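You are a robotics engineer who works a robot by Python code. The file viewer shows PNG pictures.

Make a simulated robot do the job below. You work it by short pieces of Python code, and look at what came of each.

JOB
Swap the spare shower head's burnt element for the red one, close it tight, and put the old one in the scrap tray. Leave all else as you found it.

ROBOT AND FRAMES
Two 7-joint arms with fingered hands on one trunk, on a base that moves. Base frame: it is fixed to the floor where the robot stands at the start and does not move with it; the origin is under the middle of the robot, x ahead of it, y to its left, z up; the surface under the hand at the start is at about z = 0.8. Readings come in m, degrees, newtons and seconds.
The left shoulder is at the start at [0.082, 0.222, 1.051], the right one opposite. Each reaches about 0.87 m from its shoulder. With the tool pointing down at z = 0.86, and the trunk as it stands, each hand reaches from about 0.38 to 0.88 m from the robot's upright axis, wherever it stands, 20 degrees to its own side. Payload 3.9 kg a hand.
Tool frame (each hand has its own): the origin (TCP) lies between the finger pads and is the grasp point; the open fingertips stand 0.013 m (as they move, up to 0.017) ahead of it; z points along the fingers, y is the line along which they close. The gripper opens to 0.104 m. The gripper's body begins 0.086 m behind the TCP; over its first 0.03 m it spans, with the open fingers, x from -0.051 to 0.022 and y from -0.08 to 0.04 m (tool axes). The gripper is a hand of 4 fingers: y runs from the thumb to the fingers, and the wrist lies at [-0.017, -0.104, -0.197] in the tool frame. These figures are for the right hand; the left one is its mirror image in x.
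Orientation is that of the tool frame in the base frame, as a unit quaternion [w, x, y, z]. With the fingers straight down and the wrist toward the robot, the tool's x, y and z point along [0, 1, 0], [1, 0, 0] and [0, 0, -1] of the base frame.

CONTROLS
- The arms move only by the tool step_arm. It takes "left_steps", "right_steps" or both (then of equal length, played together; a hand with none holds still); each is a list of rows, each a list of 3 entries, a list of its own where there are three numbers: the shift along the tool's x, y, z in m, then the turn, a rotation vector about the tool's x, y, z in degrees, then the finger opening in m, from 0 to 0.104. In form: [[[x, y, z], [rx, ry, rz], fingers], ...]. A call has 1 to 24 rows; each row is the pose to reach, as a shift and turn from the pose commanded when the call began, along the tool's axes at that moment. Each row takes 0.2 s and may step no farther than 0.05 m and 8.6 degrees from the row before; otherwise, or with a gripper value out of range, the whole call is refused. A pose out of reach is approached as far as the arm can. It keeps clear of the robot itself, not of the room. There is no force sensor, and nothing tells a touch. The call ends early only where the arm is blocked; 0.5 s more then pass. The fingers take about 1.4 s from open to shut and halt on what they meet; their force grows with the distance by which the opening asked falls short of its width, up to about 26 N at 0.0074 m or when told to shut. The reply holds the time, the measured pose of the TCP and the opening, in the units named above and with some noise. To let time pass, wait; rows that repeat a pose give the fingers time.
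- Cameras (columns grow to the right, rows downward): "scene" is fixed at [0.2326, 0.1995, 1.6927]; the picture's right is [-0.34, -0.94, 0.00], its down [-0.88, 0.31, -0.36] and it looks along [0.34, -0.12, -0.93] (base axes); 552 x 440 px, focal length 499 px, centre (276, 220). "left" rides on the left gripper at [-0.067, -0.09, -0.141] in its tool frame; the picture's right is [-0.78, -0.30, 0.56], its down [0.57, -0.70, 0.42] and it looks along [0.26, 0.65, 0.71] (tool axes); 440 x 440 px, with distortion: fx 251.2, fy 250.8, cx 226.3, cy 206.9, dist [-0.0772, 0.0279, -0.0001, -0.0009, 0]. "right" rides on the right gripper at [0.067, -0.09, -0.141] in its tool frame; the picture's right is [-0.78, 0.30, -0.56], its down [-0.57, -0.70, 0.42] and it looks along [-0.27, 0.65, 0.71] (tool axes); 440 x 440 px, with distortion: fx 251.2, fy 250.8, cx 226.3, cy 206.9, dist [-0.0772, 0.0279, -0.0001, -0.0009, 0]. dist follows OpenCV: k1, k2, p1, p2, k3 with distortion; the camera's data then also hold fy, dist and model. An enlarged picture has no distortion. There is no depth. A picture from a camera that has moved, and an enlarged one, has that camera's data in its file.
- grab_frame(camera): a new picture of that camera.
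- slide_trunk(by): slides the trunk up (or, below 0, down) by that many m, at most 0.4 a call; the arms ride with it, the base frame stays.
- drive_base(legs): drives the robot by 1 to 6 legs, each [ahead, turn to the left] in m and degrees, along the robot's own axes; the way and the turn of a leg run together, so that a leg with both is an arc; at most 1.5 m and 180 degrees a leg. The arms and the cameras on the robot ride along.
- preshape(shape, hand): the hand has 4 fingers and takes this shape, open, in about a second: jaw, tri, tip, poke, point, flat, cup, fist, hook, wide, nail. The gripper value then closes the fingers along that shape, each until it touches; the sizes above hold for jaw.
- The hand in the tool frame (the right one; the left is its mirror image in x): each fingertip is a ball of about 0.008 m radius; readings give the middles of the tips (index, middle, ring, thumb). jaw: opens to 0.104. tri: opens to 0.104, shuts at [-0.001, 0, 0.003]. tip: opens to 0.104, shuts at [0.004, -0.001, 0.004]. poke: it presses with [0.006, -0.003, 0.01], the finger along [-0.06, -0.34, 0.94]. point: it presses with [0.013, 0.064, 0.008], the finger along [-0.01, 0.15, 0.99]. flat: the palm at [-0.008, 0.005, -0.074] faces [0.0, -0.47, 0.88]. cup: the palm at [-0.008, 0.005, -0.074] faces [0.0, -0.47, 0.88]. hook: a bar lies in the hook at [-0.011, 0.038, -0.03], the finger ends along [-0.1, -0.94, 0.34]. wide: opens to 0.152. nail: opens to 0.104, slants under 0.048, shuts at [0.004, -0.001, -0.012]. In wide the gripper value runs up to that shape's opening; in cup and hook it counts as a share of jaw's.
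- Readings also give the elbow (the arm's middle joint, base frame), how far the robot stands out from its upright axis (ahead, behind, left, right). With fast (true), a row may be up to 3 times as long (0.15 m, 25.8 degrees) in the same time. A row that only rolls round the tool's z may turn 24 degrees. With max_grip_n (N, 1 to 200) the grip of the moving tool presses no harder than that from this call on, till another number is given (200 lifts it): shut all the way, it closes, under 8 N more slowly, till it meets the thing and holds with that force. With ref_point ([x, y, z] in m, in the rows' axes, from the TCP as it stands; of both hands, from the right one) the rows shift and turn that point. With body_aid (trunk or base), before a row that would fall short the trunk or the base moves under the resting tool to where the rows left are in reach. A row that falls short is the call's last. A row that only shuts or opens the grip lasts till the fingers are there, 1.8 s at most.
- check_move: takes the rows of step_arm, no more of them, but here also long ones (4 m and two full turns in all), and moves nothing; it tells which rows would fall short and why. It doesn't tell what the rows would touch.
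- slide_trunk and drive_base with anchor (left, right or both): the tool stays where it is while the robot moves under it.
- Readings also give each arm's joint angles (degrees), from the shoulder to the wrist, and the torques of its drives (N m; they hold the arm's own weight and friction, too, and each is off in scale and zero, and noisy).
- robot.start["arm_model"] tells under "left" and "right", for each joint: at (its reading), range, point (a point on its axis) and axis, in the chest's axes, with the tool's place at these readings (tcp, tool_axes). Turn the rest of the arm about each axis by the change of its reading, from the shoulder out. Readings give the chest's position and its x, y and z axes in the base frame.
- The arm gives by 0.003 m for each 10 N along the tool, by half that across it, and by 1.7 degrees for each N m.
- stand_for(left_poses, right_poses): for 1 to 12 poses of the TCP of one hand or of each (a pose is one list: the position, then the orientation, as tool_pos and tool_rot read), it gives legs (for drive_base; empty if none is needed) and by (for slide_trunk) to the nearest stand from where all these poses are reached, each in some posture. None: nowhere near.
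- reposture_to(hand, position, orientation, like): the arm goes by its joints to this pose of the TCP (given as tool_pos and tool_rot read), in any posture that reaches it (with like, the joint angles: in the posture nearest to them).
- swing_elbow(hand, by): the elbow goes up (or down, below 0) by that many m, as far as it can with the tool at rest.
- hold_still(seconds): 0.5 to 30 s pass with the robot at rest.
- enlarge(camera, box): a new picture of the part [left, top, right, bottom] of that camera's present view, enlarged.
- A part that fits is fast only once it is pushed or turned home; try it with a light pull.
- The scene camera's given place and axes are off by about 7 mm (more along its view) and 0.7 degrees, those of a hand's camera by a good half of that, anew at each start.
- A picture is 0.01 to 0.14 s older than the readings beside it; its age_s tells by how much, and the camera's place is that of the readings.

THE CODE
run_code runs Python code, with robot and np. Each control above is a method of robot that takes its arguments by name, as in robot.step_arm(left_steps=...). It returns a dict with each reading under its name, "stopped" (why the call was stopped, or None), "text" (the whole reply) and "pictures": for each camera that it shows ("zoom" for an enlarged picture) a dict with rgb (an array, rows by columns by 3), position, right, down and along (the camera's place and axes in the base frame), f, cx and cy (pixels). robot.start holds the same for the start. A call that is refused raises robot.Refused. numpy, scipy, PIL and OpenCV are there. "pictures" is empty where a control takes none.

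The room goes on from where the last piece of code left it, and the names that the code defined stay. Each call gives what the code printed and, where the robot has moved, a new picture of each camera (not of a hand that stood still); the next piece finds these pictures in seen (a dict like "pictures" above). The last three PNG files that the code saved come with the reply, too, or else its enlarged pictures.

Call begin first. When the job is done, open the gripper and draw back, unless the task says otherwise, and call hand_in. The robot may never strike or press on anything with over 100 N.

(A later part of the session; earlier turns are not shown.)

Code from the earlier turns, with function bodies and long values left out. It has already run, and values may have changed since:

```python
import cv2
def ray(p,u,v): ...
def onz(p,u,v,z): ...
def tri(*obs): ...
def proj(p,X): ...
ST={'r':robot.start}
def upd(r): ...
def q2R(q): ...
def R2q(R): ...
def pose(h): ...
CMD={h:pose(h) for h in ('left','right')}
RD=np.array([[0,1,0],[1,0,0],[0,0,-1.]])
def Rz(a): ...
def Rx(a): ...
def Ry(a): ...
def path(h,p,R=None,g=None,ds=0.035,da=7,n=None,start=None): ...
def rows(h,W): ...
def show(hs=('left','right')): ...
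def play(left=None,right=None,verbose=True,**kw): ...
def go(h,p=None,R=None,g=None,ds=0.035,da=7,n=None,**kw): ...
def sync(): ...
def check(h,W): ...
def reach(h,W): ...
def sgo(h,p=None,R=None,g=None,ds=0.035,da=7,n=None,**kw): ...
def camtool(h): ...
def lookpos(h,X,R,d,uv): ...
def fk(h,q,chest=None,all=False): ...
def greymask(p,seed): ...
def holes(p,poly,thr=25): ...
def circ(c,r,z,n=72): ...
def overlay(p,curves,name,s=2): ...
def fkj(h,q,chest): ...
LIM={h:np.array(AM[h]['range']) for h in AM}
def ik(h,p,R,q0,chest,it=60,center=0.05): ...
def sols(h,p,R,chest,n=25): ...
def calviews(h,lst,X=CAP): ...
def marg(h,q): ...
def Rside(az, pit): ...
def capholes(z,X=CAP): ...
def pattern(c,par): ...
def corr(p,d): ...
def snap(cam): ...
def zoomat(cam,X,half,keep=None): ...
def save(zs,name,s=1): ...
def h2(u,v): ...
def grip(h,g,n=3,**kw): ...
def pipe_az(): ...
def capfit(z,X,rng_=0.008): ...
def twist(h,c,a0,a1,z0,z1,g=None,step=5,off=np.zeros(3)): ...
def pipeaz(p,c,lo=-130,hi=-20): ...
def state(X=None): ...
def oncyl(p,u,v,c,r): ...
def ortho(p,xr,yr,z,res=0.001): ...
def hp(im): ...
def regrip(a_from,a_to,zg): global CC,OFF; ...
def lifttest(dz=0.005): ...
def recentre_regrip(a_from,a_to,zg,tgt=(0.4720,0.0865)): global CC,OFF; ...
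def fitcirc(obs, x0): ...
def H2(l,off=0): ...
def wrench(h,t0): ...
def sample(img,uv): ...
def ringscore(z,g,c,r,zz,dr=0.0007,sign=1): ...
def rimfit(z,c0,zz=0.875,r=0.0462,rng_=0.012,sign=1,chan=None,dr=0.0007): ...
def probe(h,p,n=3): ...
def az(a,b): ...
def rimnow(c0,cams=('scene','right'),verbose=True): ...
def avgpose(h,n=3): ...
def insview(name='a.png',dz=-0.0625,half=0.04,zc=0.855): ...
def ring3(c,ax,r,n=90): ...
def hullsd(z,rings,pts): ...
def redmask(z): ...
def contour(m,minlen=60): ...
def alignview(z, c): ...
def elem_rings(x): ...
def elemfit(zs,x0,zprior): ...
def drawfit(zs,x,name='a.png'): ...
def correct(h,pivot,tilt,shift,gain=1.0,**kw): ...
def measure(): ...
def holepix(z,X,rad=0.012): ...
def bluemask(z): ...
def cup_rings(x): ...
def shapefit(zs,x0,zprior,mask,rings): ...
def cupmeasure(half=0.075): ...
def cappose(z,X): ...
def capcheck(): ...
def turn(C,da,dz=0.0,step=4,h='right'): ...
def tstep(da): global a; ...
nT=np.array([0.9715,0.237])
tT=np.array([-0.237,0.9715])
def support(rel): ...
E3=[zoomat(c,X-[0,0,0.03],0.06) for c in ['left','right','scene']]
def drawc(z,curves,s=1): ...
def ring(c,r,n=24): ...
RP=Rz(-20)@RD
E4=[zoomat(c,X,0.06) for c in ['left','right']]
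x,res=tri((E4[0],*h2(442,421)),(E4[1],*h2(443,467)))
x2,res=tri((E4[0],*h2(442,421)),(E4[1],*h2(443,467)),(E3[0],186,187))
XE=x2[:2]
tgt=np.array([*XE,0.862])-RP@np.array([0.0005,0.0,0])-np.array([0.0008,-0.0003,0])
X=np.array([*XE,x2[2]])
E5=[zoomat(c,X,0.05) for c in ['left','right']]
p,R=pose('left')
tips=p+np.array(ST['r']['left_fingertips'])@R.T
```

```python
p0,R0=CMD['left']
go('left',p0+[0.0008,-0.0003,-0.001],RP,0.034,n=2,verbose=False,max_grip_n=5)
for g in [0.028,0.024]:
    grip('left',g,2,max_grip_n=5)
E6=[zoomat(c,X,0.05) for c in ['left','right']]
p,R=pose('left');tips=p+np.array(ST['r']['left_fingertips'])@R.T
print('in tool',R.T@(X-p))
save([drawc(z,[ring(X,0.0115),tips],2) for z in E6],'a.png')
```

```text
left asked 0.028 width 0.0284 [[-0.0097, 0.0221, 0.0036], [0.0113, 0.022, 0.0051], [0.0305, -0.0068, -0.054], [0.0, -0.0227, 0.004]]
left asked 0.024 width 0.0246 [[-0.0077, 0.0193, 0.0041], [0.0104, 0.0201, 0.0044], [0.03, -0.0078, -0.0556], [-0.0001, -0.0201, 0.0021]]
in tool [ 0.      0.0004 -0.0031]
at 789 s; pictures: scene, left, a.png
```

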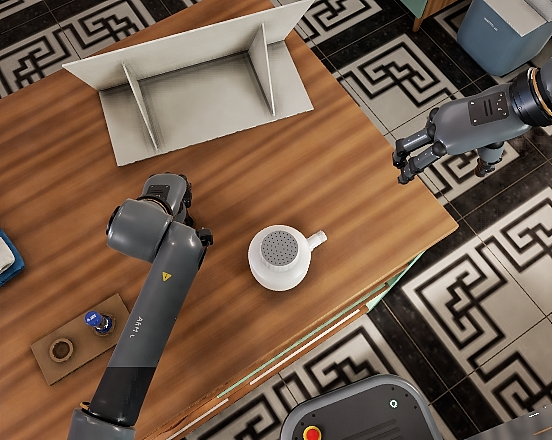

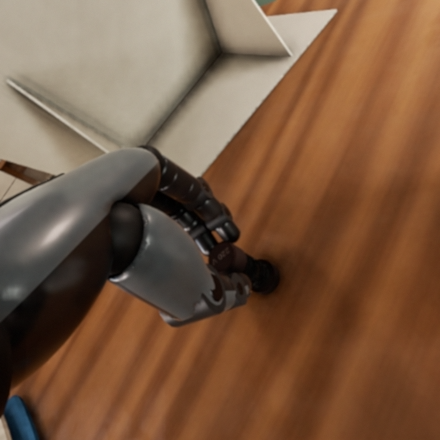

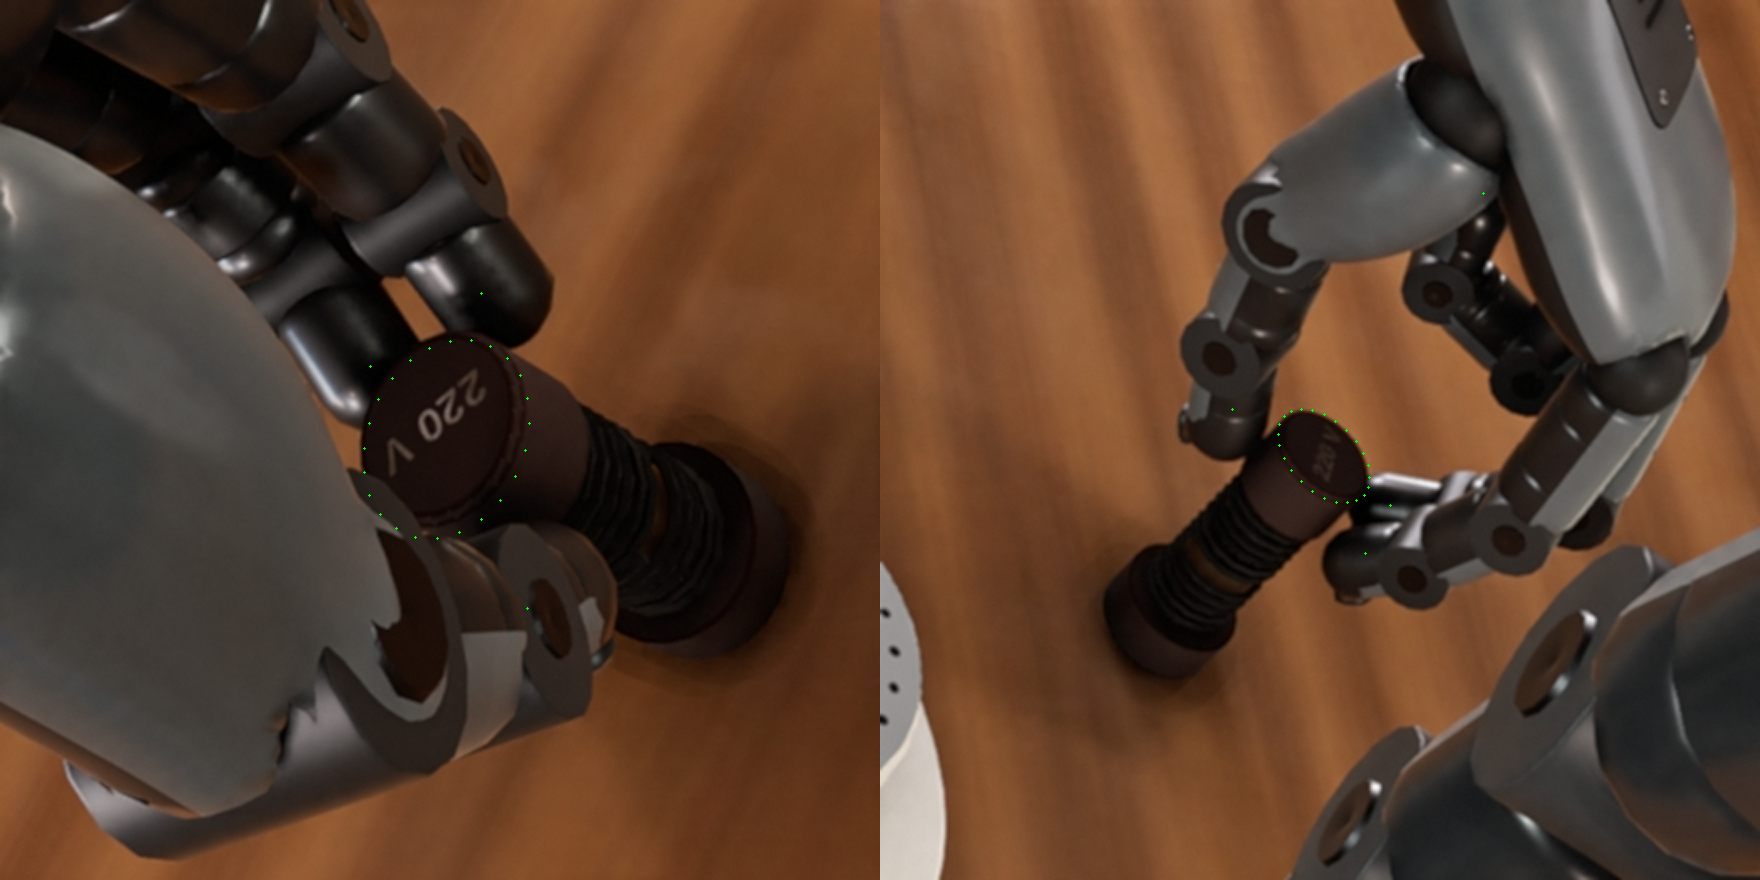

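```python
for g in [0.0205,0.017,0.012]:
    grip('left',g,2,max_grip_n=5)
upd(robot.hold_still(seconds=0.5))
print(ST['r']['left_grip_width'],ST['r']['left_fingertips'])
E6=[zoomat(c,X,0.05) for c in ['left','right']]
p,R=pose('left');tips=p+np.array(ST['r']['left_fingertips'])@R.T
print('in tool',R.T@(X-p))
save([drawc(z,[ring(X,0.0115),tips],2) for z in E6],'a.png')
```

```text
left asked 0.0205 width 0.0215 [[-0.0084, 0.0179, 0.0039], [0.0109, 0.0177, 0.0037], [0.0299, -0.0066, -0.0537], [0.0, -0.0201, 0.0029]]
left asked 0.017 width 0.02 [[-0.0078, 0.0171, 0.0038], [0.0113, 0.0166, 0.0028], [0.0297, -0.0065, -0.0597], [-0.0003, -0.0169, 0.0024]]
left asked 0.012 width 0.0159 [[-0.0078, 0.0171, 0.0038], [0.0117, 0.0161, 0.0036], [0.0297, -0.0055, -0.0603], [-0.0003, -0.0169, 0.0024]]
0.0162 [[-0.0078, 0.0171, 0.0038], [0.0117, 0.0161, 0.0036], [0.0297, -0.0055, -0.0603], [-0.0003, -0.0169, 0.0024]]
in tool [ 0.0001  0.0005 -0.003 ]
at 792 s; pictures: scene, left, a.png
```

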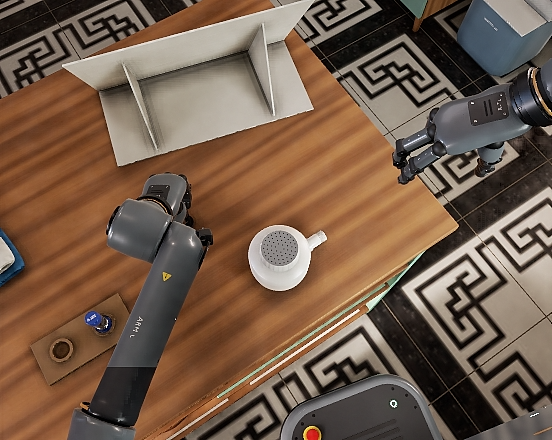

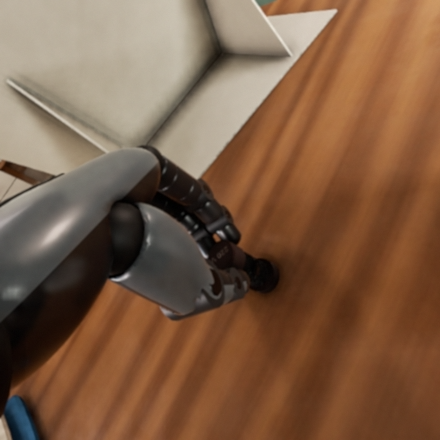

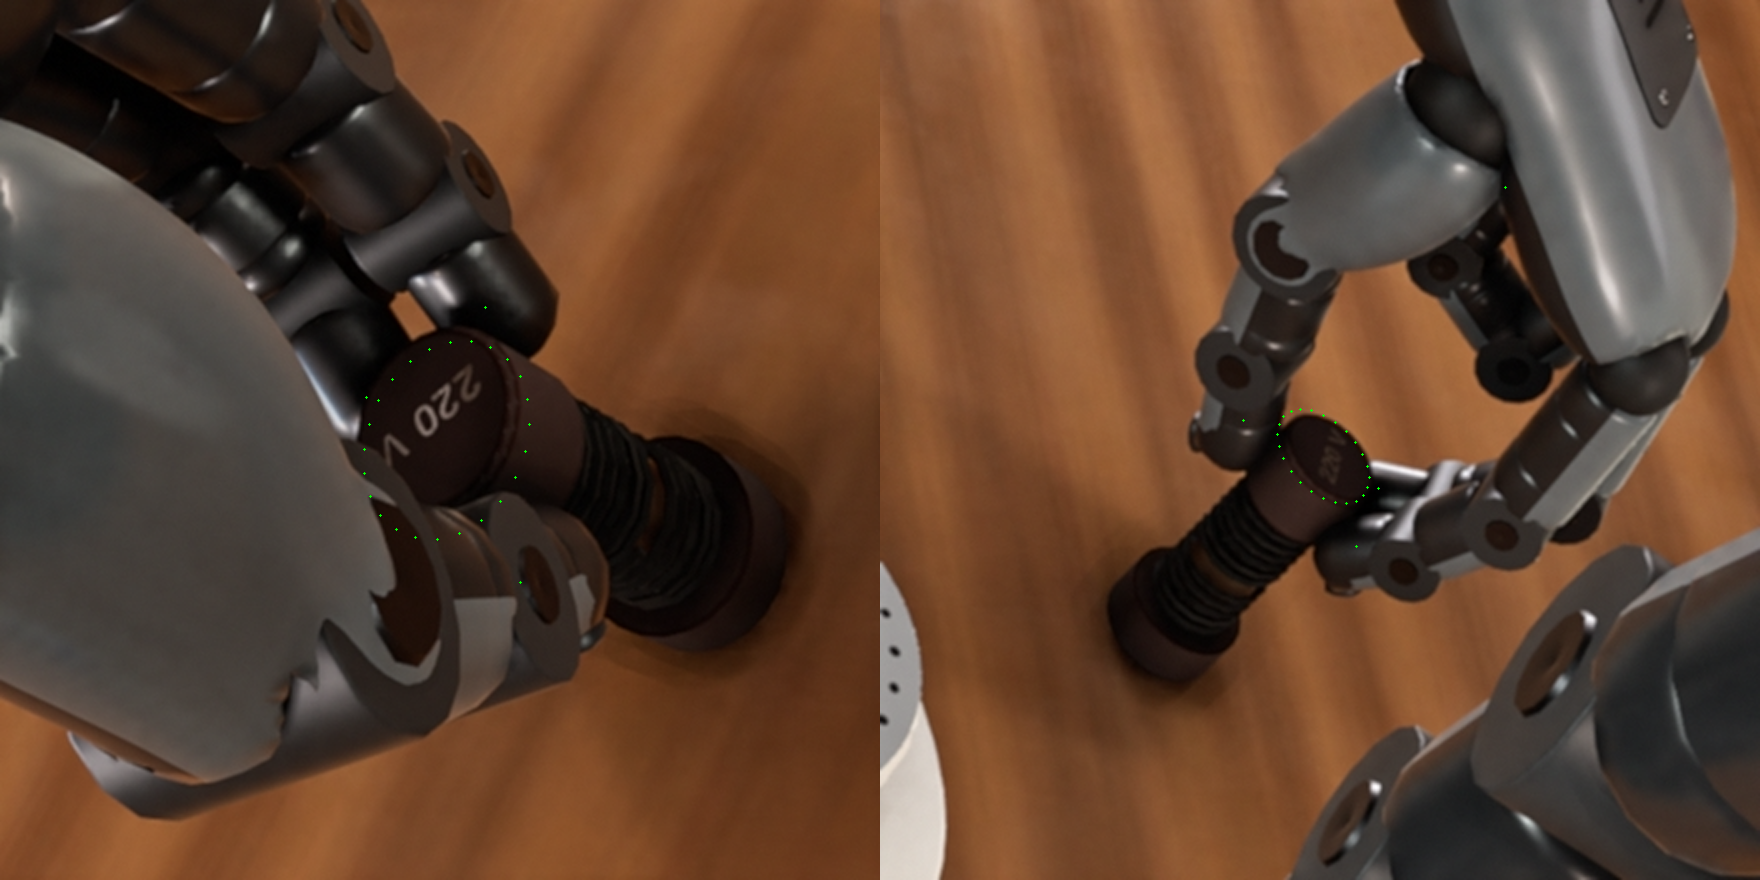

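```python
grip('left',0.0,2,max_grip_n=6)
p0,R0=CMD['left']
go('left',p0+[0,0,0.008],RP,n=2,verbose=False)
p,R=pose('left');Xh=p+R@np.array([0.001,0.002,-0.003])
A=zoomat('left',Xh,0.05)
upd(robot.hold_still(seconds=6))
print(ST['r']['left_grip_width'],ST['r']['left_fingertips'])
B=zoomat('left',Xh,0.05);C=zoomat('right',Xh,0.05)
save([A,B,C],'a.png',1.4)
```

```text
left asked 0.0 width 0.0162 [[-0.0078, 0.0171, 0.0038], [0.0117, 0.0161, 0.0036], [0.0297, -0.0055, -0.0603], [-0.0003, -0.0169, 0.0024]]
0.0178 [[-0.0078, 0.0171, 0.0038], [0.0109, 0.0152, 0.0027], [0.0298, -0.006, -0.0621], [0.0, -0.0176, 0.0026]]
at 799 s; pictures: scene, left, a.png
```

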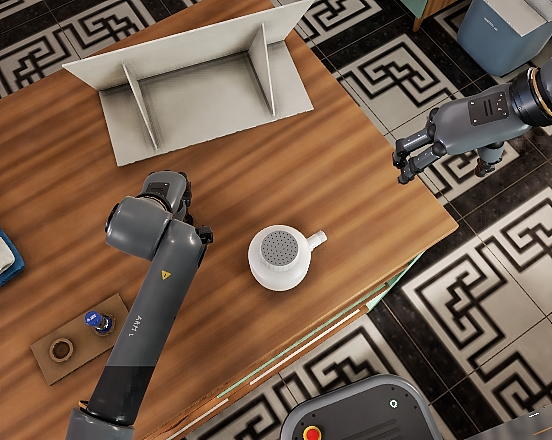

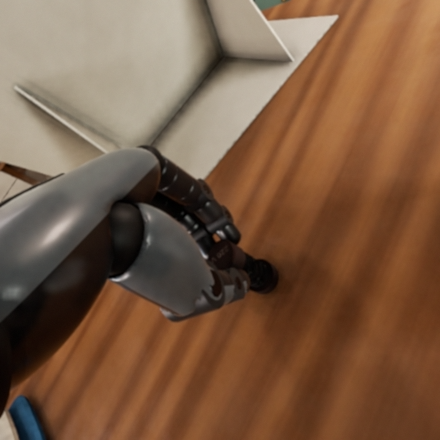

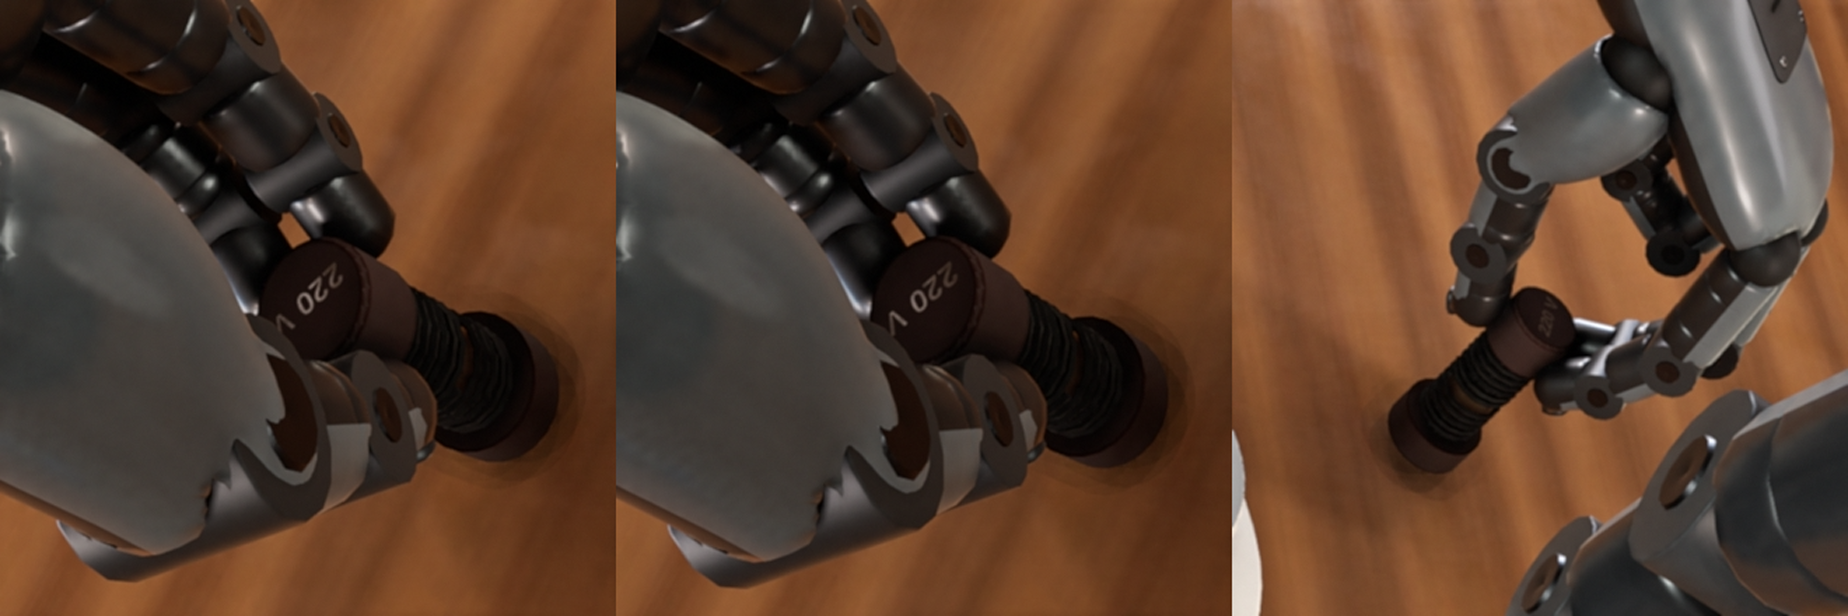

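```python
print(ST['r']['stands out'],ST['r']['robot x, y, heading'],ST['r']['chest position'],ST['r']['trunk travel left (down, up)'])
show(['right'])
pics=[]
for p_,az in [((0.42,-0.25,1.10),20),((0.36,-0.40,1.10),-40)]:
    try:
        sgo('right',p_,Rz(az)@RD,verbose=False);pics.append(snap('right'));show(['right'])
    except Exception as e: print(e)
save(pics,'b.png',2)
B2=zoomat('left',Xh,0.05)
save([A,B,B2],'a.png',1.4)
print(ST['r']['left_grip_width'],ST['r']['left_fingertips'])
```

```text
[0.665, 0.235, 0.519, 0.548] [0.0009, 0.0011, 0.1] [0.0001, -0.0009, 1.2111] [-0.662, 0.278]
right pos [ 0.4403 -0.1206  1.0995] err mm [ 0.3 -0.6 -0.5] rot err [ 0.1 -0.   0.1] grip 0.0885 
   q [103.1, 95.7, -88.2, 137.6, 119.6, -46.6, -13.7] tau [11.09, 1.13, 7.62, -3.39, -0.64, 0.7, 0.06] elbow [0.1749, -0.473, 1.3401]
right hand would fall short: row 7, 8 (row 7: joint 1, 4 at its end (1 is at the shoulder); short by 0.016 m and 6.0 degrees; another posture of the arm reaches the last pose; with body_aid the robot looks for a place from which the rows are in reach)
not reachable
right hand would fall short: row 5, 6, 7, 8, 9, 10, 11, 12, 13, 14, 15, 16 (row 5: joint 1, 4 at its end (1 is at the shoulder); short by 0.01 m and 4.0 degrees; another posture of the arm reaches the last pose; with body_aid the robot looks for a place from which the rows are in reach)
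not reachable
Traceback (most recent call last):
  File "code107", line 8, in <module>
    save(pics,'b.png',2)
    ~~~~^^^^^^^^^^^^^^^^
  File "code19", line 18, in save
    hh=max(i.shape[0] for i in ims)
ValueError: max() iterable argument is empty
at 799 s; pictures: scene
```

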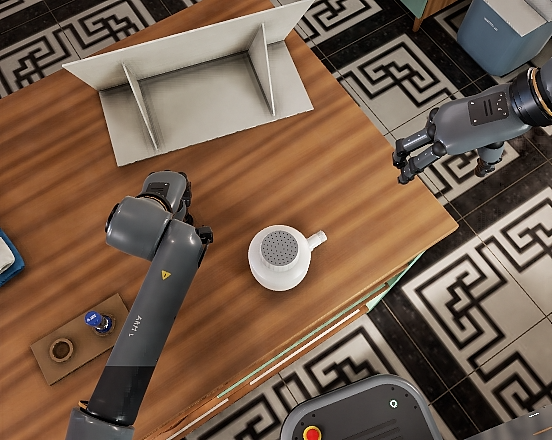

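```python
print(LIM['right'])
for p_,az in [((0.52,-0.25,1.05),40),((0.52,-0.28,1.05),20),((0.50,-0.35,1.0),20),((0.50,-0.35,1.0),0),((0.45,-0.42,1.0),-20),((0.45,-0.45,1.05),-40)]:
    print(p_,az,reach('right',path('right',p_,Rz(az)@RD)))
print(robot.start['right_tool_pos'],robot.start['right_tool_rot'],robot.start['right_joint angles'],robot.start['right_elbow'],robot.start['stands out'])
```

```text
[[ -66.  170.]
 [ -23.  147.]
 [-147.  147.]
 [   2.  144.]
 [-164.  164.]
 [-115.  115.]
 [-172.  172.]]
(0.52, -0.25, 1.05) 40 True
(0.52, -0.28, 1.05) 20 True
(0.5, -0.35, 1.0) 20 True
(0.5, -0.35, 1.0) 0 True
(0.45, -0.42, 1.0) -20 True
(0.45, -0.45, 1.05) -40 True
[0.4919, -0.1151, 1.0782] [0.0, 0.707, 0.707, 0.0] [82.1, 68.1, -37.2, 108.9, -102.2, 101.3, -125.8] [0.2885, -0.4207, 1.123] [0.588, 0.235, 0.554, 0.498]
at 799 s; pictures: scene
```

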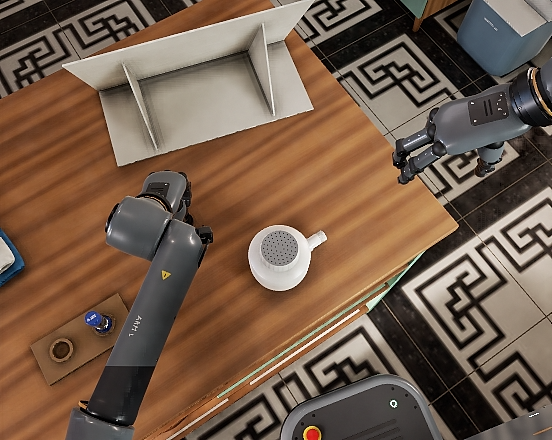

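```python
pics=[]
for p_,az in [((0.50,-0.30,1.05),10),((0.46,-0.36,1.05),-45),((0.42,-0.40,1.05),-100)]:
    try:
        sgo('right',p_,Rz(az)@RD,verbose=False);pics.append(snap('right'));show(['right'])
    except Exception as e: print(e)
save(pics,'b.png',1.5)
B2=zoomat('left',Xh,0.05)
save([A,B,B2],'a.png',1.4)
print(ST['r']['left_grip_width'],ST['r']['left_fingertips'],ST['r']['stands out'])
```

```text
right pos [ 0.5003 -0.3023  1.0497] err mm [ 0.3 -2.3 -0.3] rot err [-0.2 -0.1 -0. ] grip 0.0885 
   q [87.7, 112.6, -95.0, 139.2, 70.1, -44.0, 46.4] tau [9.6, 2.62, 8.2, -1.74, -1.08, 0.52, 0.01] elbow [0.0935, -0.4963, 1.314]
right pos [ 0.4595 -0.3626  1.0491] err mm [-0.5 -2.6 -0.9] rot err [-0.2 -0.2 -0.3] grip 0.0885 
   q [132.4, 114.2, -142.8, 144.1, 52.2, -79.6, 101.8] tau [7.83, -5.5, 7.77, -1.2, -1.24, -0.16, 0.09] elbow [0.0875, -0.4985, 1.3013]
right pos [ 0.4196 -0.4013  1.0502] err mm [-0.4 -1.3  0.2] rot err [-0.  -0.3 -0.2] grip 0.0885 
   q [122.8, 102.8, -128.4, 137.3, 79.9, -103.2, 149.9] tau [9.54, -3.71, 7.26, -2.19, -1.14, -0.6, 0.02] elbow [0.1333, -0.4879, 1.3333]
0.0174 [[-0.0078, 0.0171, 0.0038], [0.0109, 0.0152, 0.0027], [0.0298, -0.006, -0.0621], [-0.0013, -0.0173, 0.0026]] [0.665, 0.235, 0.521, 0.563]
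at 806 s; pictures: scene, right, b.png, a.png
```

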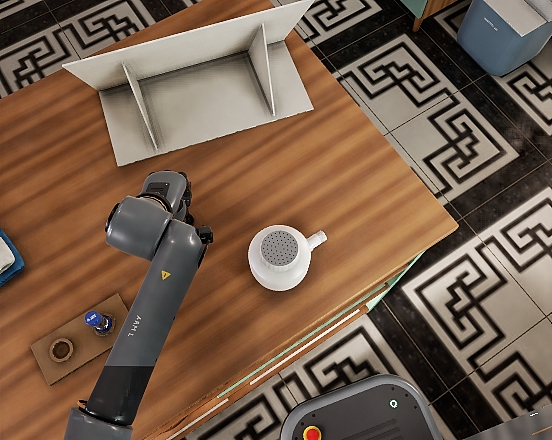

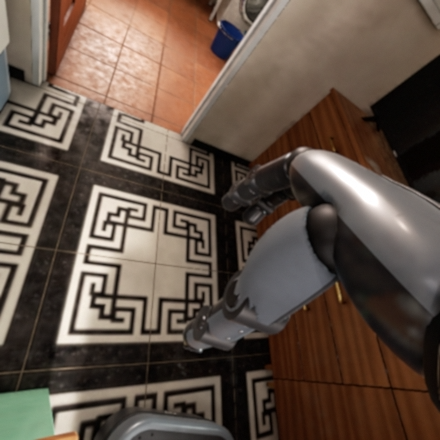

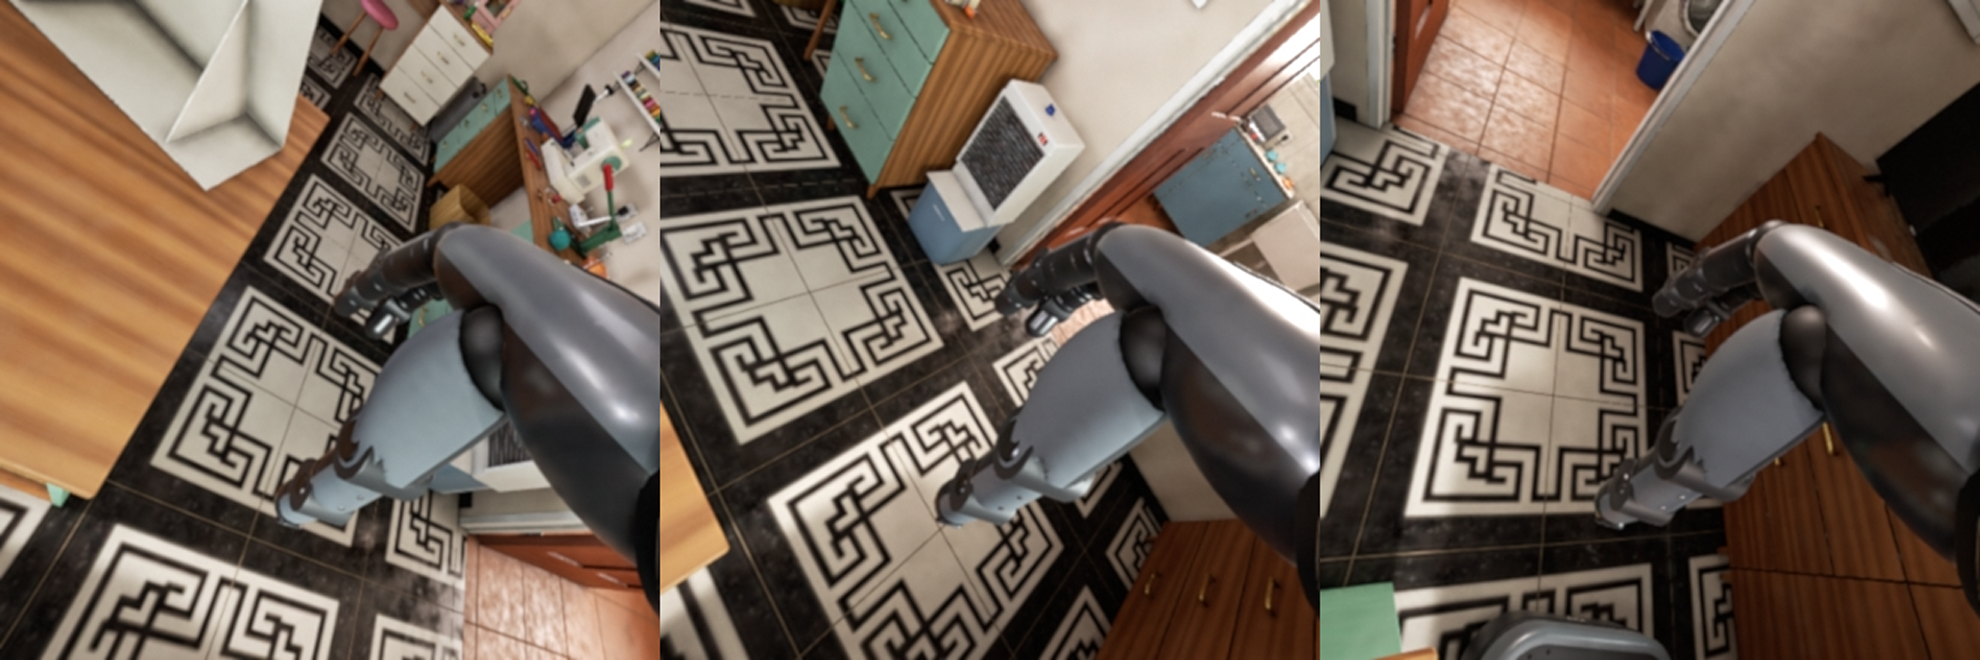

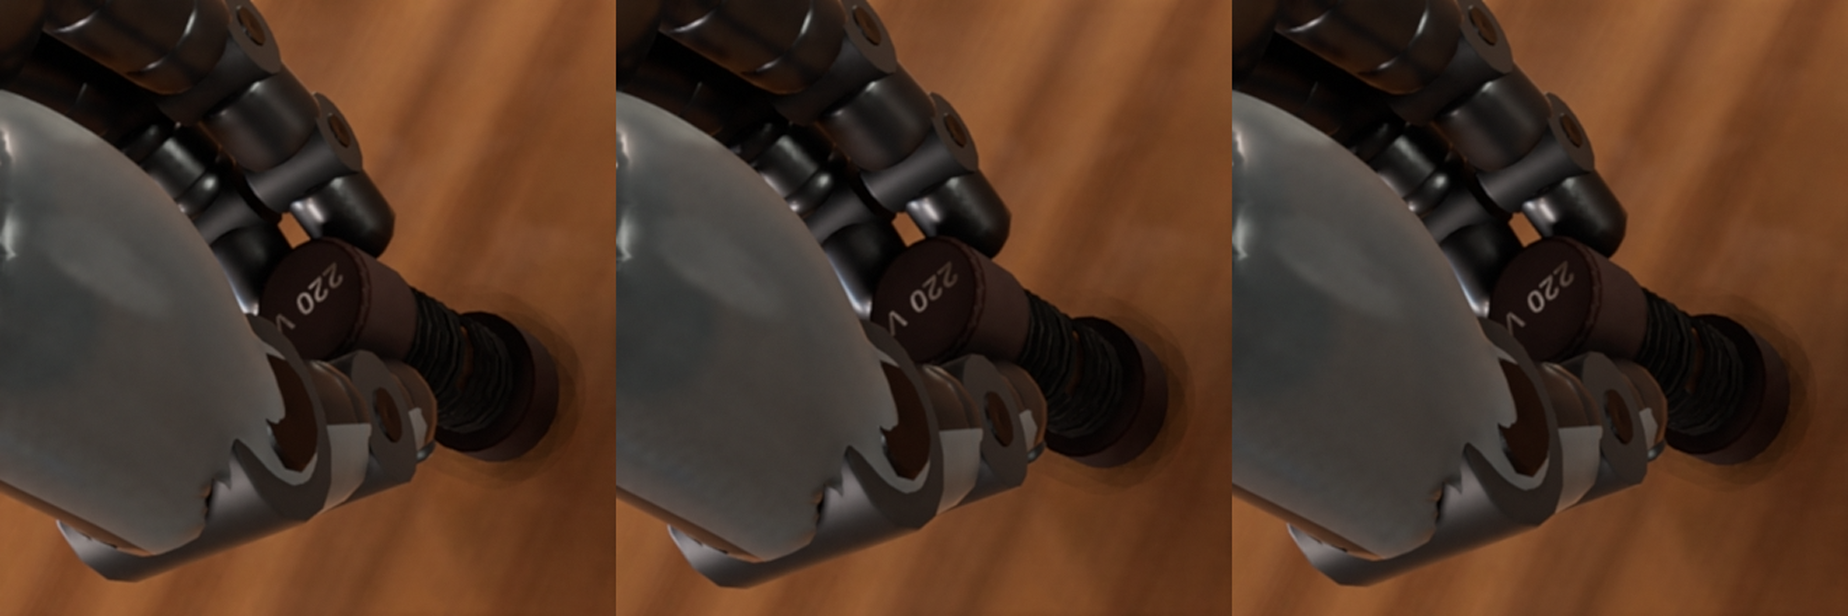

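```python
P3=pics[2]
for uv in [(250,165),(257,235),(270,340),(275,436)]:
    x=onz(P3,*uv,0);print(uv,x.round(3),'n',round(x[:2]@nT[:2],3),'t',round(x[:2]@tT[:2],3))
x,res=tri((pics[2],332,89),(pics[1],(1150-660)/1.5,522/1.5));print(x,res)
for z in [0.6,0.7,0.8,0.9]: print(z,onz(P3,332,89,z))
save([P3],'b.png',3)
```

```text
(250, 165) [-0.26  -1.811  0.   ] n -0.682 t -1.698
(257, 235) [-0.39  -1.215  0.   ] n -0.667 t -1.088
(270, 340) [-0.552 -0.587  0.   ] n -0.675 t -0.439
(275, 436) [-0.617 -0.161  0.   ] n -0.638 t -0.01
[ 0.4856 -0.2671  1.1965] [0.0423, 0.0423]
0.6 [-0.6416 -2.6095  0.6   ]
0.7 [-0.4477 -2.2228  0.7   ]
0.8 [-0.2538 -1.8361  0.8   ]
0.9 [-0.0599 -1.4493  0.9   ]
at 806 s; pictures: b.png
```

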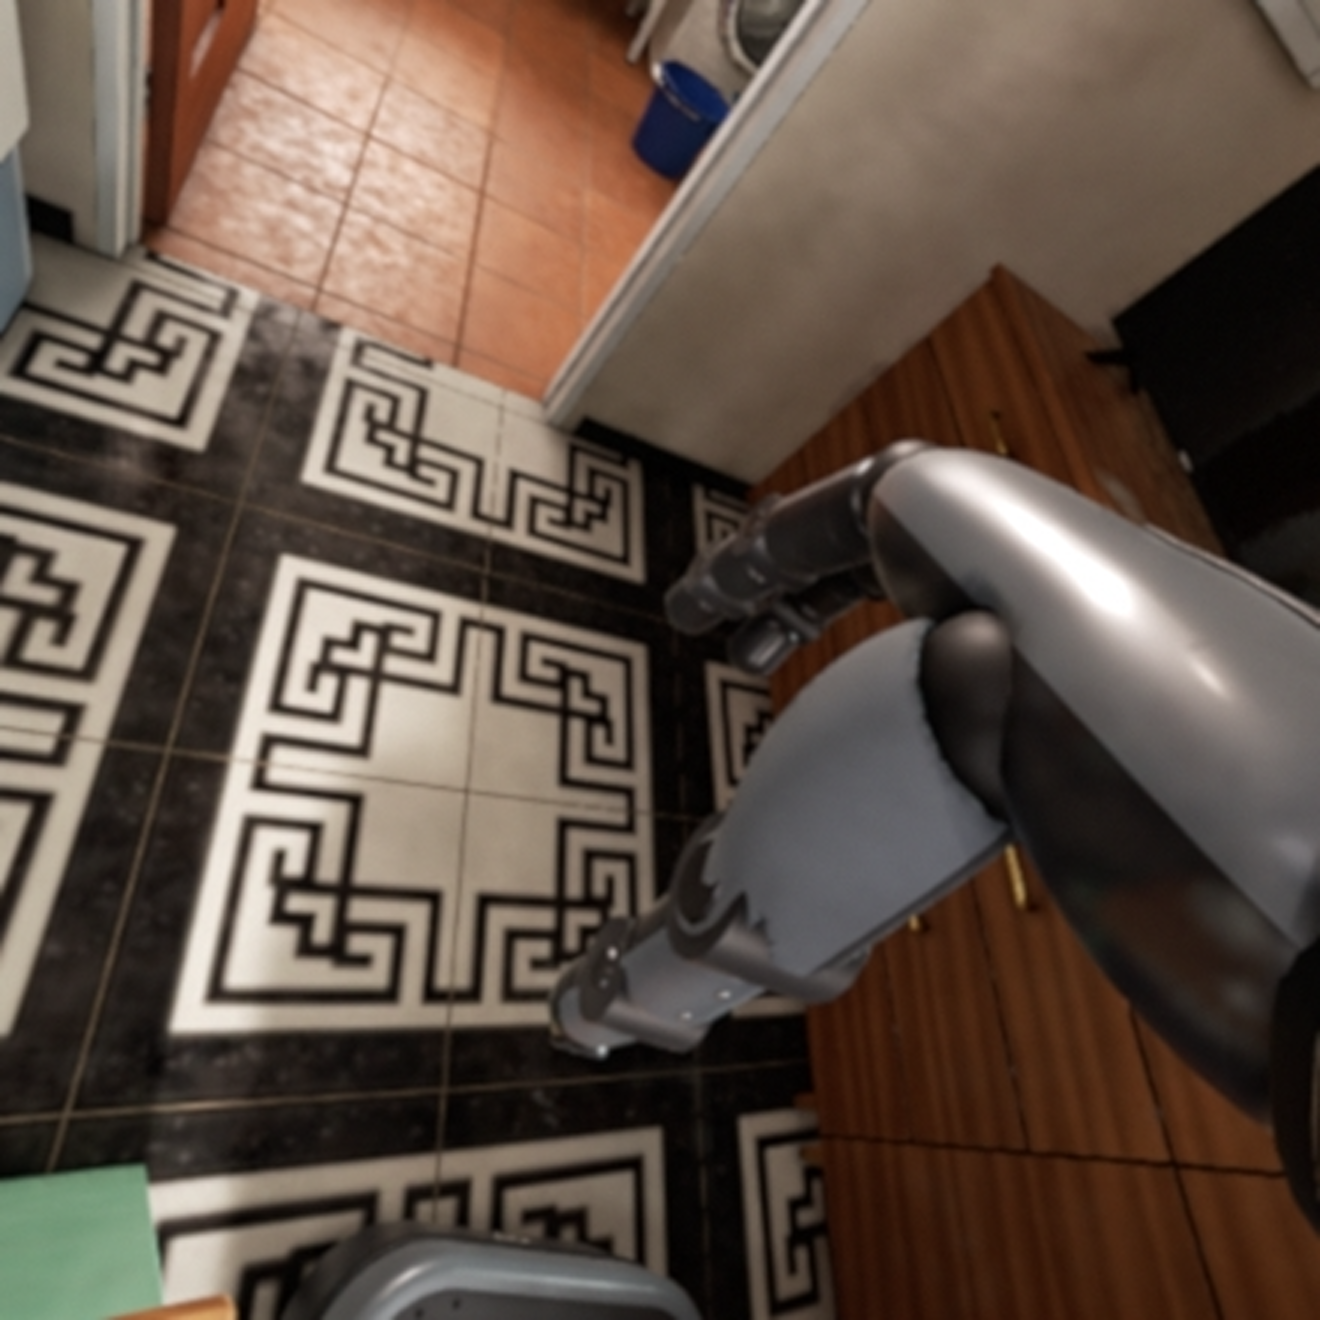

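```python
for q in [[10,12,0,125,0,0,0],[20,12,0,125,60,0,0],[15,10,10,125,60,-30,20],[15,10,-10,125,60,-30,20],[15,10,10,125,60,30,20]]:
    p,R,pts=fk('right',q,all=True)
    print(q,'tcp',p.round(3),'z',R[:,2].round(2),'y',R[:,1].round(2),'elbow',pts[3].round(3),'wrist',pts[5].round(3))
```

```text
[10, 12, 0, 125, 0, 0, 0] tcp [ 0.596 -0.244  1.285] z [0.99 0.04 0.13] y [-0.14  0.21  0.97] elbow [ 0.153 -0.28   0.935] wrist [ 0.416 -0.29   1.161]
[20, 12, 0, 125, 60, 0, 0] tcp [ 0.596 -0.168  1.348] z [0.69 0.63 0.35] y [ 0.04 -0.52  0.85] elbow [ 0.203 -0.274  0.953] wrist [ 0.468 -0.247  1.183]
[15, 10, 10, 125, 60, -30, 20] tcp [ 0.617 -0.192  1.249] z [0.58 0.81 0.03] y [ 0.56 -0.43  0.71] elbow [ 0.178 -0.273  0.941] wrist [ 0.454 -0.314  1.156]
[15, 10, -10, 125, 60, -30, 20] tcp [ 0.578 -0.015  1.208] z [ 0.28  0.96 -0.07] y [ 0.7  -0.15  0.7 ] elbow [ 0.178 -0.263  0.94 ] wrist [ 0.46  -0.191  1.137]
[15, 10, 10, 125, 60, 30, 20] tcp [ 0.524 -0.358  1.364] z [0.54 0.22 0.81] y [-0.22 -0.9   0.39] elbow [ 0.178 -0.273  0.941] wrist [ 0.454 -0.314  1.156]
at 806 s; pictures: none, as the robot has not moved
```

```python
sgo('left',[0.59,0.26,0.94],RP,ds=0.015,verbose=False)
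# unwind the right hand first
sgo('right',(0.46,-0.36,1.12),Rz(-45)@RD,verbose=False)
sgo('right',(0.52,-0.30,1.12),Rz(10)@RD,verbose=False)
qt=[15,10,-5,125,60,-30,20]
p,R,pts=fk('right',qt,all=True);print(p)
try:
    r=upd(robot.reposture_to(hand='right',position=p.tolist(),orientation=R2q(R),like=qt))
    CMD['right']=pose('right')
except robot.Refused as e: print('refused',e)
show();print(ST['r']['stands out'],ST['r']['chest position'])
```

```text
[ 0.5929 -0.0572  1.2197]
refused it found no way there; nothing moved
left pos [0.5912 0.2585 0.9398] err mm [ 1.2 -1.5 -0.2] rot err [-0.1 -0.2  0. ] grip 0.0155 
   q [23.0, 62.6, -27.3, 114.1, 52.8, -62.3, 23.5] tau [12.15, 7.56, 8.94, 3.56, -1.09, 0.57, 0.1] elbow [0.1849, 0.4649, 1.0905]
right pos [ 0.5204 -0.3004  1.1185] err mm [ 0.4 -0.4 -1.5] rot err [-0.1  0.1 -0.2] grip 0.0885 
   q [121.4, 110.1, -115.6, 133.1, 83.4, -53.4, 39.2] tau [9.57, -2.76, 8.4, -2.46, -1.15, 0.6, 0.1] elbow [0.1047, -0.4935, 1.3231]
[0.65, 0.235, 0.544, 0.569] [0.0001, 0.0003, 1.208]
at 812 s; pictures: scene, right, left
```

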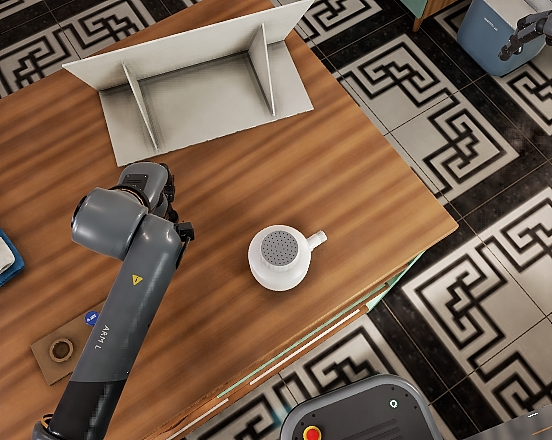

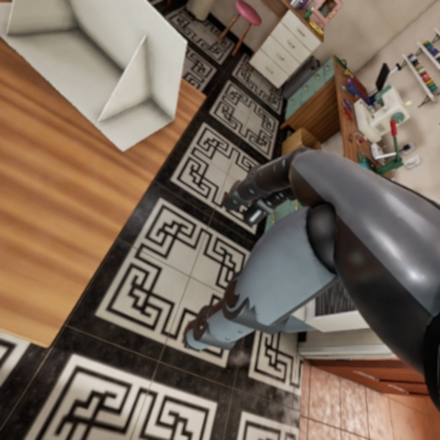

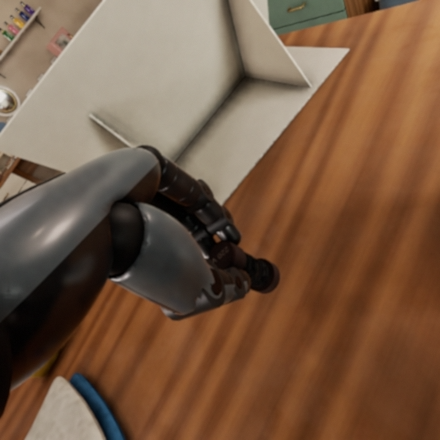

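```python
q0=np.array(ST['r']['right_joint angles']);qt=np.array([15,10,-5,125,60,-30,20.])
for s in np.linspace(0,1,7):
    q=q0+(qt-q0)*s;p,R,pts=fk('right',q,all=True)
    print(q.round(0),'tcp',p.round(3),'z',R[:,2].round(2),'elbow',pts[3].round(3),'wrist',pts[5].round(3))
```

```text
[ 121.  110. -116.  133.   83.  -53.   39.] tcp [ 0.52  -0.3    1.118] z [-0. -0. -1.] elbow [ 0.105 -0.492  1.319] wrist [ 0.42  -0.335  1.315]
[104.  93. -97. 132.  80. -50.  36.] tcp [ 0.545 -0.197  1.1  ] z [ 0.05 -0.1  -0.99] elbow [ 0.186 -0.471  1.332] wrist [ 0.451 -0.241  1.298]
[ 86.  77. -79. 130.  76. -46.  33.] tcp [ 0.528 -0.057  1.075] z [ 0.08  0.02 -1.  ] elbow [ 0.262 -0.443  1.29 ] wrist [ 0.456 -0.149  1.265]
[ 68.  60. -60. 129.  72. -42.  30.] tcp [0.483 0.069 1.092] z [ 0.03  0.31 -0.95] elbow [ 0.308 -0.41   1.205] wrist [ 0.443 -0.087  1.246]
[ 50.  43. -42. 128.  68. -38.  26.] tcp [0.464 0.131 1.163] z [-0.03  0.67 -0.74] elbow [ 0.307 -0.371  1.101] wrist [ 0.44  -0.077  1.242]
[ 33.  27. -23. 126.  64. -34.  23.] tcp [0.511 0.09  1.235] z [ 0.06  0.92 -0.38] elbow [ 0.259 -0.323  1.005] wrist [ 0.457 -0.126  1.22 ]
[ 15.  10.  -5. 125.  60. -30.  20.] tcp [ 0.593 -0.057  1.22 ] z [ 0.36  0.93 -0.05] elbow [ 0.178 -0.265  0.94 ] wrist [ 0.463 -0.221  1.143]
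at 812 s; pictures: none, as the robot has not moved
```

```python
sgo('right',(0.64,-0.28,1.22),Rz(10)@Ry(-60)@RD,verbose=False);show(['right'])
r=upd(robot.swing_elbow(hand='right',by=-0.2));print(r['text'][:300]);show(['right'])
print(ST['r']['stands out'],ST['r']['chest position'])
```

```text
right pos [ 0.6391 -0.2819  1.2199] err mm [-0.9 -1.9 -0.1] rot err [ 0.2 -0.2 -0.1] grip 0.0885 
   q [108.3, 104.8, -122.5, 115.4, -52.5, -30.9, 154.9] tau [11.21, -0.41, 9.17, -1.94, 0.62, -0.9, 0.08] elbow [0.13, -0.4903, 1.3138]
time_s: 816.9
left_tool_pos: [0.5909, 0.2585, 0.9385]
left_tool_rot: [0.001, 0.819, 0.574, 0.0]
left_grip_width: 0.0167
left_shape: tri
left_fingertips: [[-0.0087, 0.0157, 0.0029], [0.0115, 0.0153, 0.0043], [0.0291, -0.0057, -0.0618], [0.0002, -0.0168, 0.0032]]
left_joint angles: [23.0, 62.7, -27.9,
right pos [ 0.6392 -0.2808  1.2196] err mm [-0.8 -0.8 -0.4] rot err [ 0.1 -0.   0. ] grip 0.0885 
   q [10.9, 80.4, -13.8, 116.8, -25.1, -22.7, 104.0] tau [11.68, 10.27, 9.43, 1.03, -0.16, -0.35, 0.12] elbow [0.1299, -0.5056, 1.1652]
[0.683, 0.235, 0.544, 0.576] [0.0002, 0.0006, 1.2112]
at 817 s; pictures: scene, right
```

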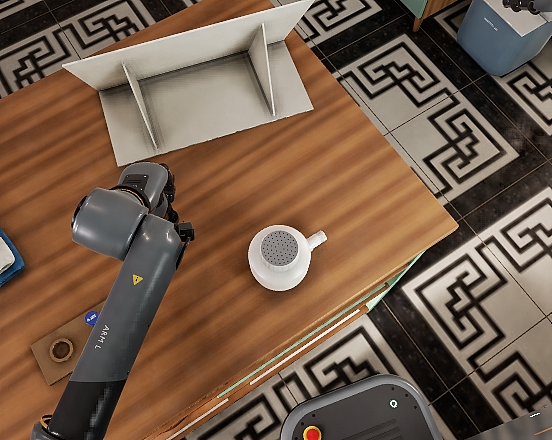

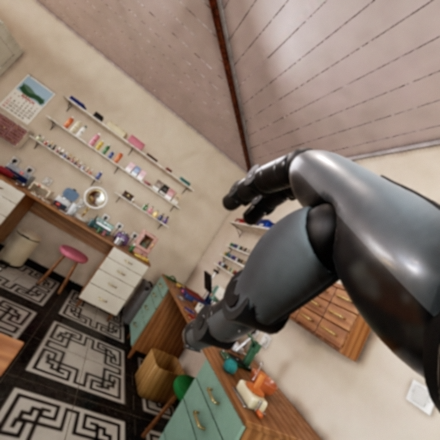

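```python
r=upd(robot.swing_elbow(hand='right',by=-0.22));show(['right'])
print(ST['r']['stands out'],ST['r']['chest position'])
```

```text
right pos [ 0.6396 -0.2806  1.2198] err mm [-0.4 -0.6 -0.2] rot err [ 0.2 -0.1 -0.1] grip 0.0885 
   q [19.5, 16.3, 10.5, 126.4, 23.5, -49.1, 0.0] tau [13.13, 5.06, 1.7, 5.51, -0.48, 1.06, 0.13] elbow [0.1991, -0.3017, 0.9582]
[0.683, 0.235, 0.546, 0.376] [-0.0001, 0.0014, 1.2087]
at 819 s; pictures: scene
```

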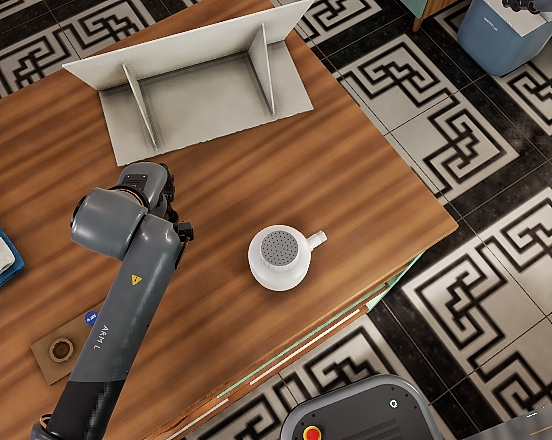

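```python
sgo('right',(0.60,-0.15,1.21),Rz(30)@Ry(-75)@RD,verbose=False);show(['right'])
print(ST['r']['stands out'],ST['r']['chest position'])
pL,RL=pose('left');q=np.array(ST['r']['left_joint angles'])
for hd in range(0,-101,-10):
    q,e,P=ik('left',Rz(-hd)@pL,Rz(-hd)@RL,q,np.array([0,0,1.21]))
    print(hd,q.round(0),round(e,4),np.round(Rz(hd)@P[3],3))
```

```text
right pos [ 0.5986 -0.1525  1.2081] err mm [-1.4 -2.5 -1.9] rot err [ 0.2 -0.2  0. ] grip 0.0885 
   q [8.7, 16.6, -1.5, 132.2, 44.6, -26.4, -13.9] tau [11.43, 2.68, 2.56, 5.7, -0.28, 0.95, 0.11] elbow [0.1471, -0.3035, 0.9392]
[0.65, 0.235, 0.545, 0.364] [0.0002, 0.0003, 1.2095]
0 [ 23.  64. -29. 114.  53. -61.  25.] 0.0 [0.185 0.468 1.099]
-10 [  1.  79. -13. 121.  57. -52.  30.] 0.0 [0.189 0.48  1.15 ]
-20 [-31.  76.  16. 125.  58. -50.  28.] 0.0 [0.184 0.469 1.158]
-30 [-38.  52.  33. 128.  55. -63.  15.] 0.0 [0.168 0.421 1.081]
-40 [-39.  31.  47. 130.  53. -74.   2.] 0.0 [0.166 0.352 1.024]
-50 [-38.  18.  61. 130.  54. -81.  -8.] 0.0 [0.174 0.288 0.996]
-60 [-38.   9.  76. 128.  56. -85. -15.] 0.0 [0.185 0.239 0.987]
-70 [-39.   4.  89. 123.  59. -87. -21.] 0.0 [0.196 0.201 0.988]
-80 [-41.   0. 101. 116.  62. -88. -26.] 0.0 [0.205 0.171 0.995]
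-90 [-44.  -2. 110. 108.  65. -88. -31.] 0.0 [0.212 0.146 1.007]
-100 [-48.  -5. 117.  98.  67. -87. -35.] 0.0 [0.219 0.125 1.023]
at 820 s; pictures: scene, right
```

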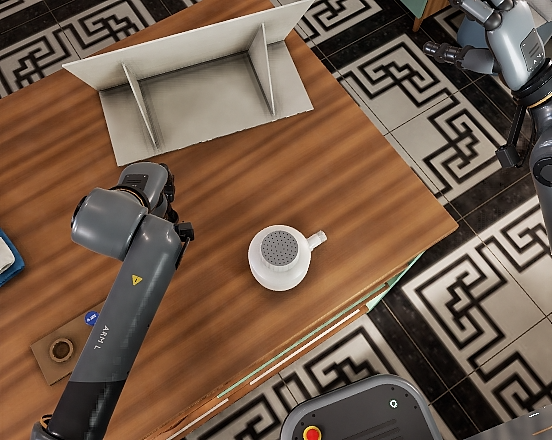

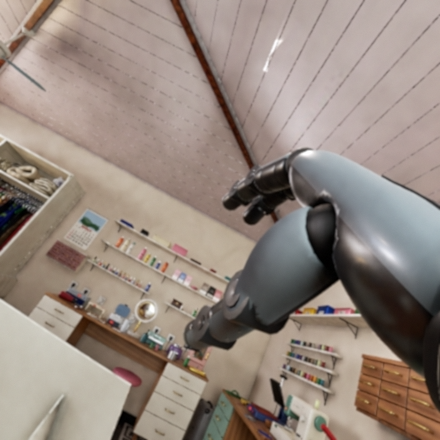

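```python
r=upd(robot.drive_base(legs=[[0,-35]],anchor='left'))
print(r['stopped'],r['robot x, y, heading'],r['stands out'],r['chest position'],r['time_s'])
sync();show()
```

```text
None [-0.0001, 0.0005, -35.3] [0.634, 0.237, 0.606, 0.361] [-0.0, 0.0004, 1.2096] 826.4
left pos [0.591  0.2579 0.9394] err mm [0. 0. 0.] rot err [0. 0. 0.] grip 0.0141 
   q [-54.4, 55.0, 40.7, 129.1, 59.9, -53.9, 17.4] tau [-0.72, 7.45, 8.39, 2.85, -1.04, 0.59, 0.14] elbow [0.1687, 0.4283, 1.1344]
right pos [ 0.4034 -0.4689  1.2093] err mm [0. 0. 0.] rot err [0. 0. 0.] grip 0.0885 
   q [8.9, 16.1, -1.8, 132.0, 43.5, -26.5, -13.5] tau [10.77, 1.73, 2.54, 6.03, -0.33, 1.02, 0.07] elbow [-0.0539, -0.3312, 0.9394]
at 826 s; pictures: scene, right
```

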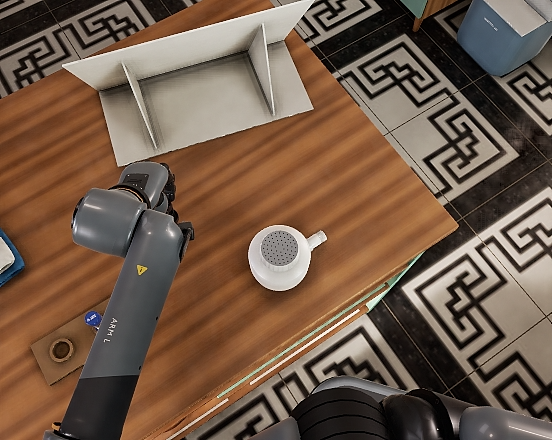

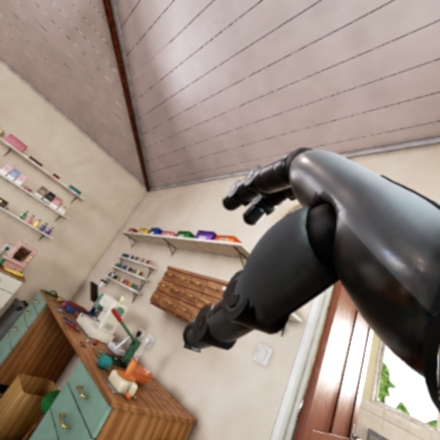

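```python
def heldpic():
    p,R=pose('left');return zoomat('left',p+R@np.array([0.001,0.002,-0.003]),0.05)
H1=heldpic()
r=upd(robot.drive_base(legs=[[0,-35]],anchor='left'))
print(r['stopped'],r['robot x, y, heading'],r['stands out'],r['chest position'],r['time_s'])
sync();show()
H2=heldpic();save([A,H1,H2],'a.png',1.3)
```

```text
None [-0.0003, -0.0015, -70.1] [0.633, 0.291, 0.702, 0.365] [-0.0017, 0.0006, 1.2084] 832.1
left pos [0.5906 0.2604 0.939 ] err mm [0. 0. 0.] rot err [0. 0. 0.] grip 0.0163 
   q [-67.1, 7.8, 70.7, 123.0, 74.4, -63.2, -12.2] tau [-11.04, 6.12, 9.14, 3.5, -0.68, 0.55, 0.07] elbow [0.1494, 0.2807, 1.0947]
right pos [ 0.0627 -0.6149  1.2095] err mm [0. 0. 0.] rot err [0. 0. 0.] grip 0.0885 
   q [8.7, 16.7, -1.9, 132.0, 43.5, -26.1, -13.1] tau [11.12, 1.95, 2.5, 5.93, -0.4, 1.04, 0.07] elbow [-0.2369, -0.242, 0.9404]
at 832 s; pictures: scene, right, a.png
```

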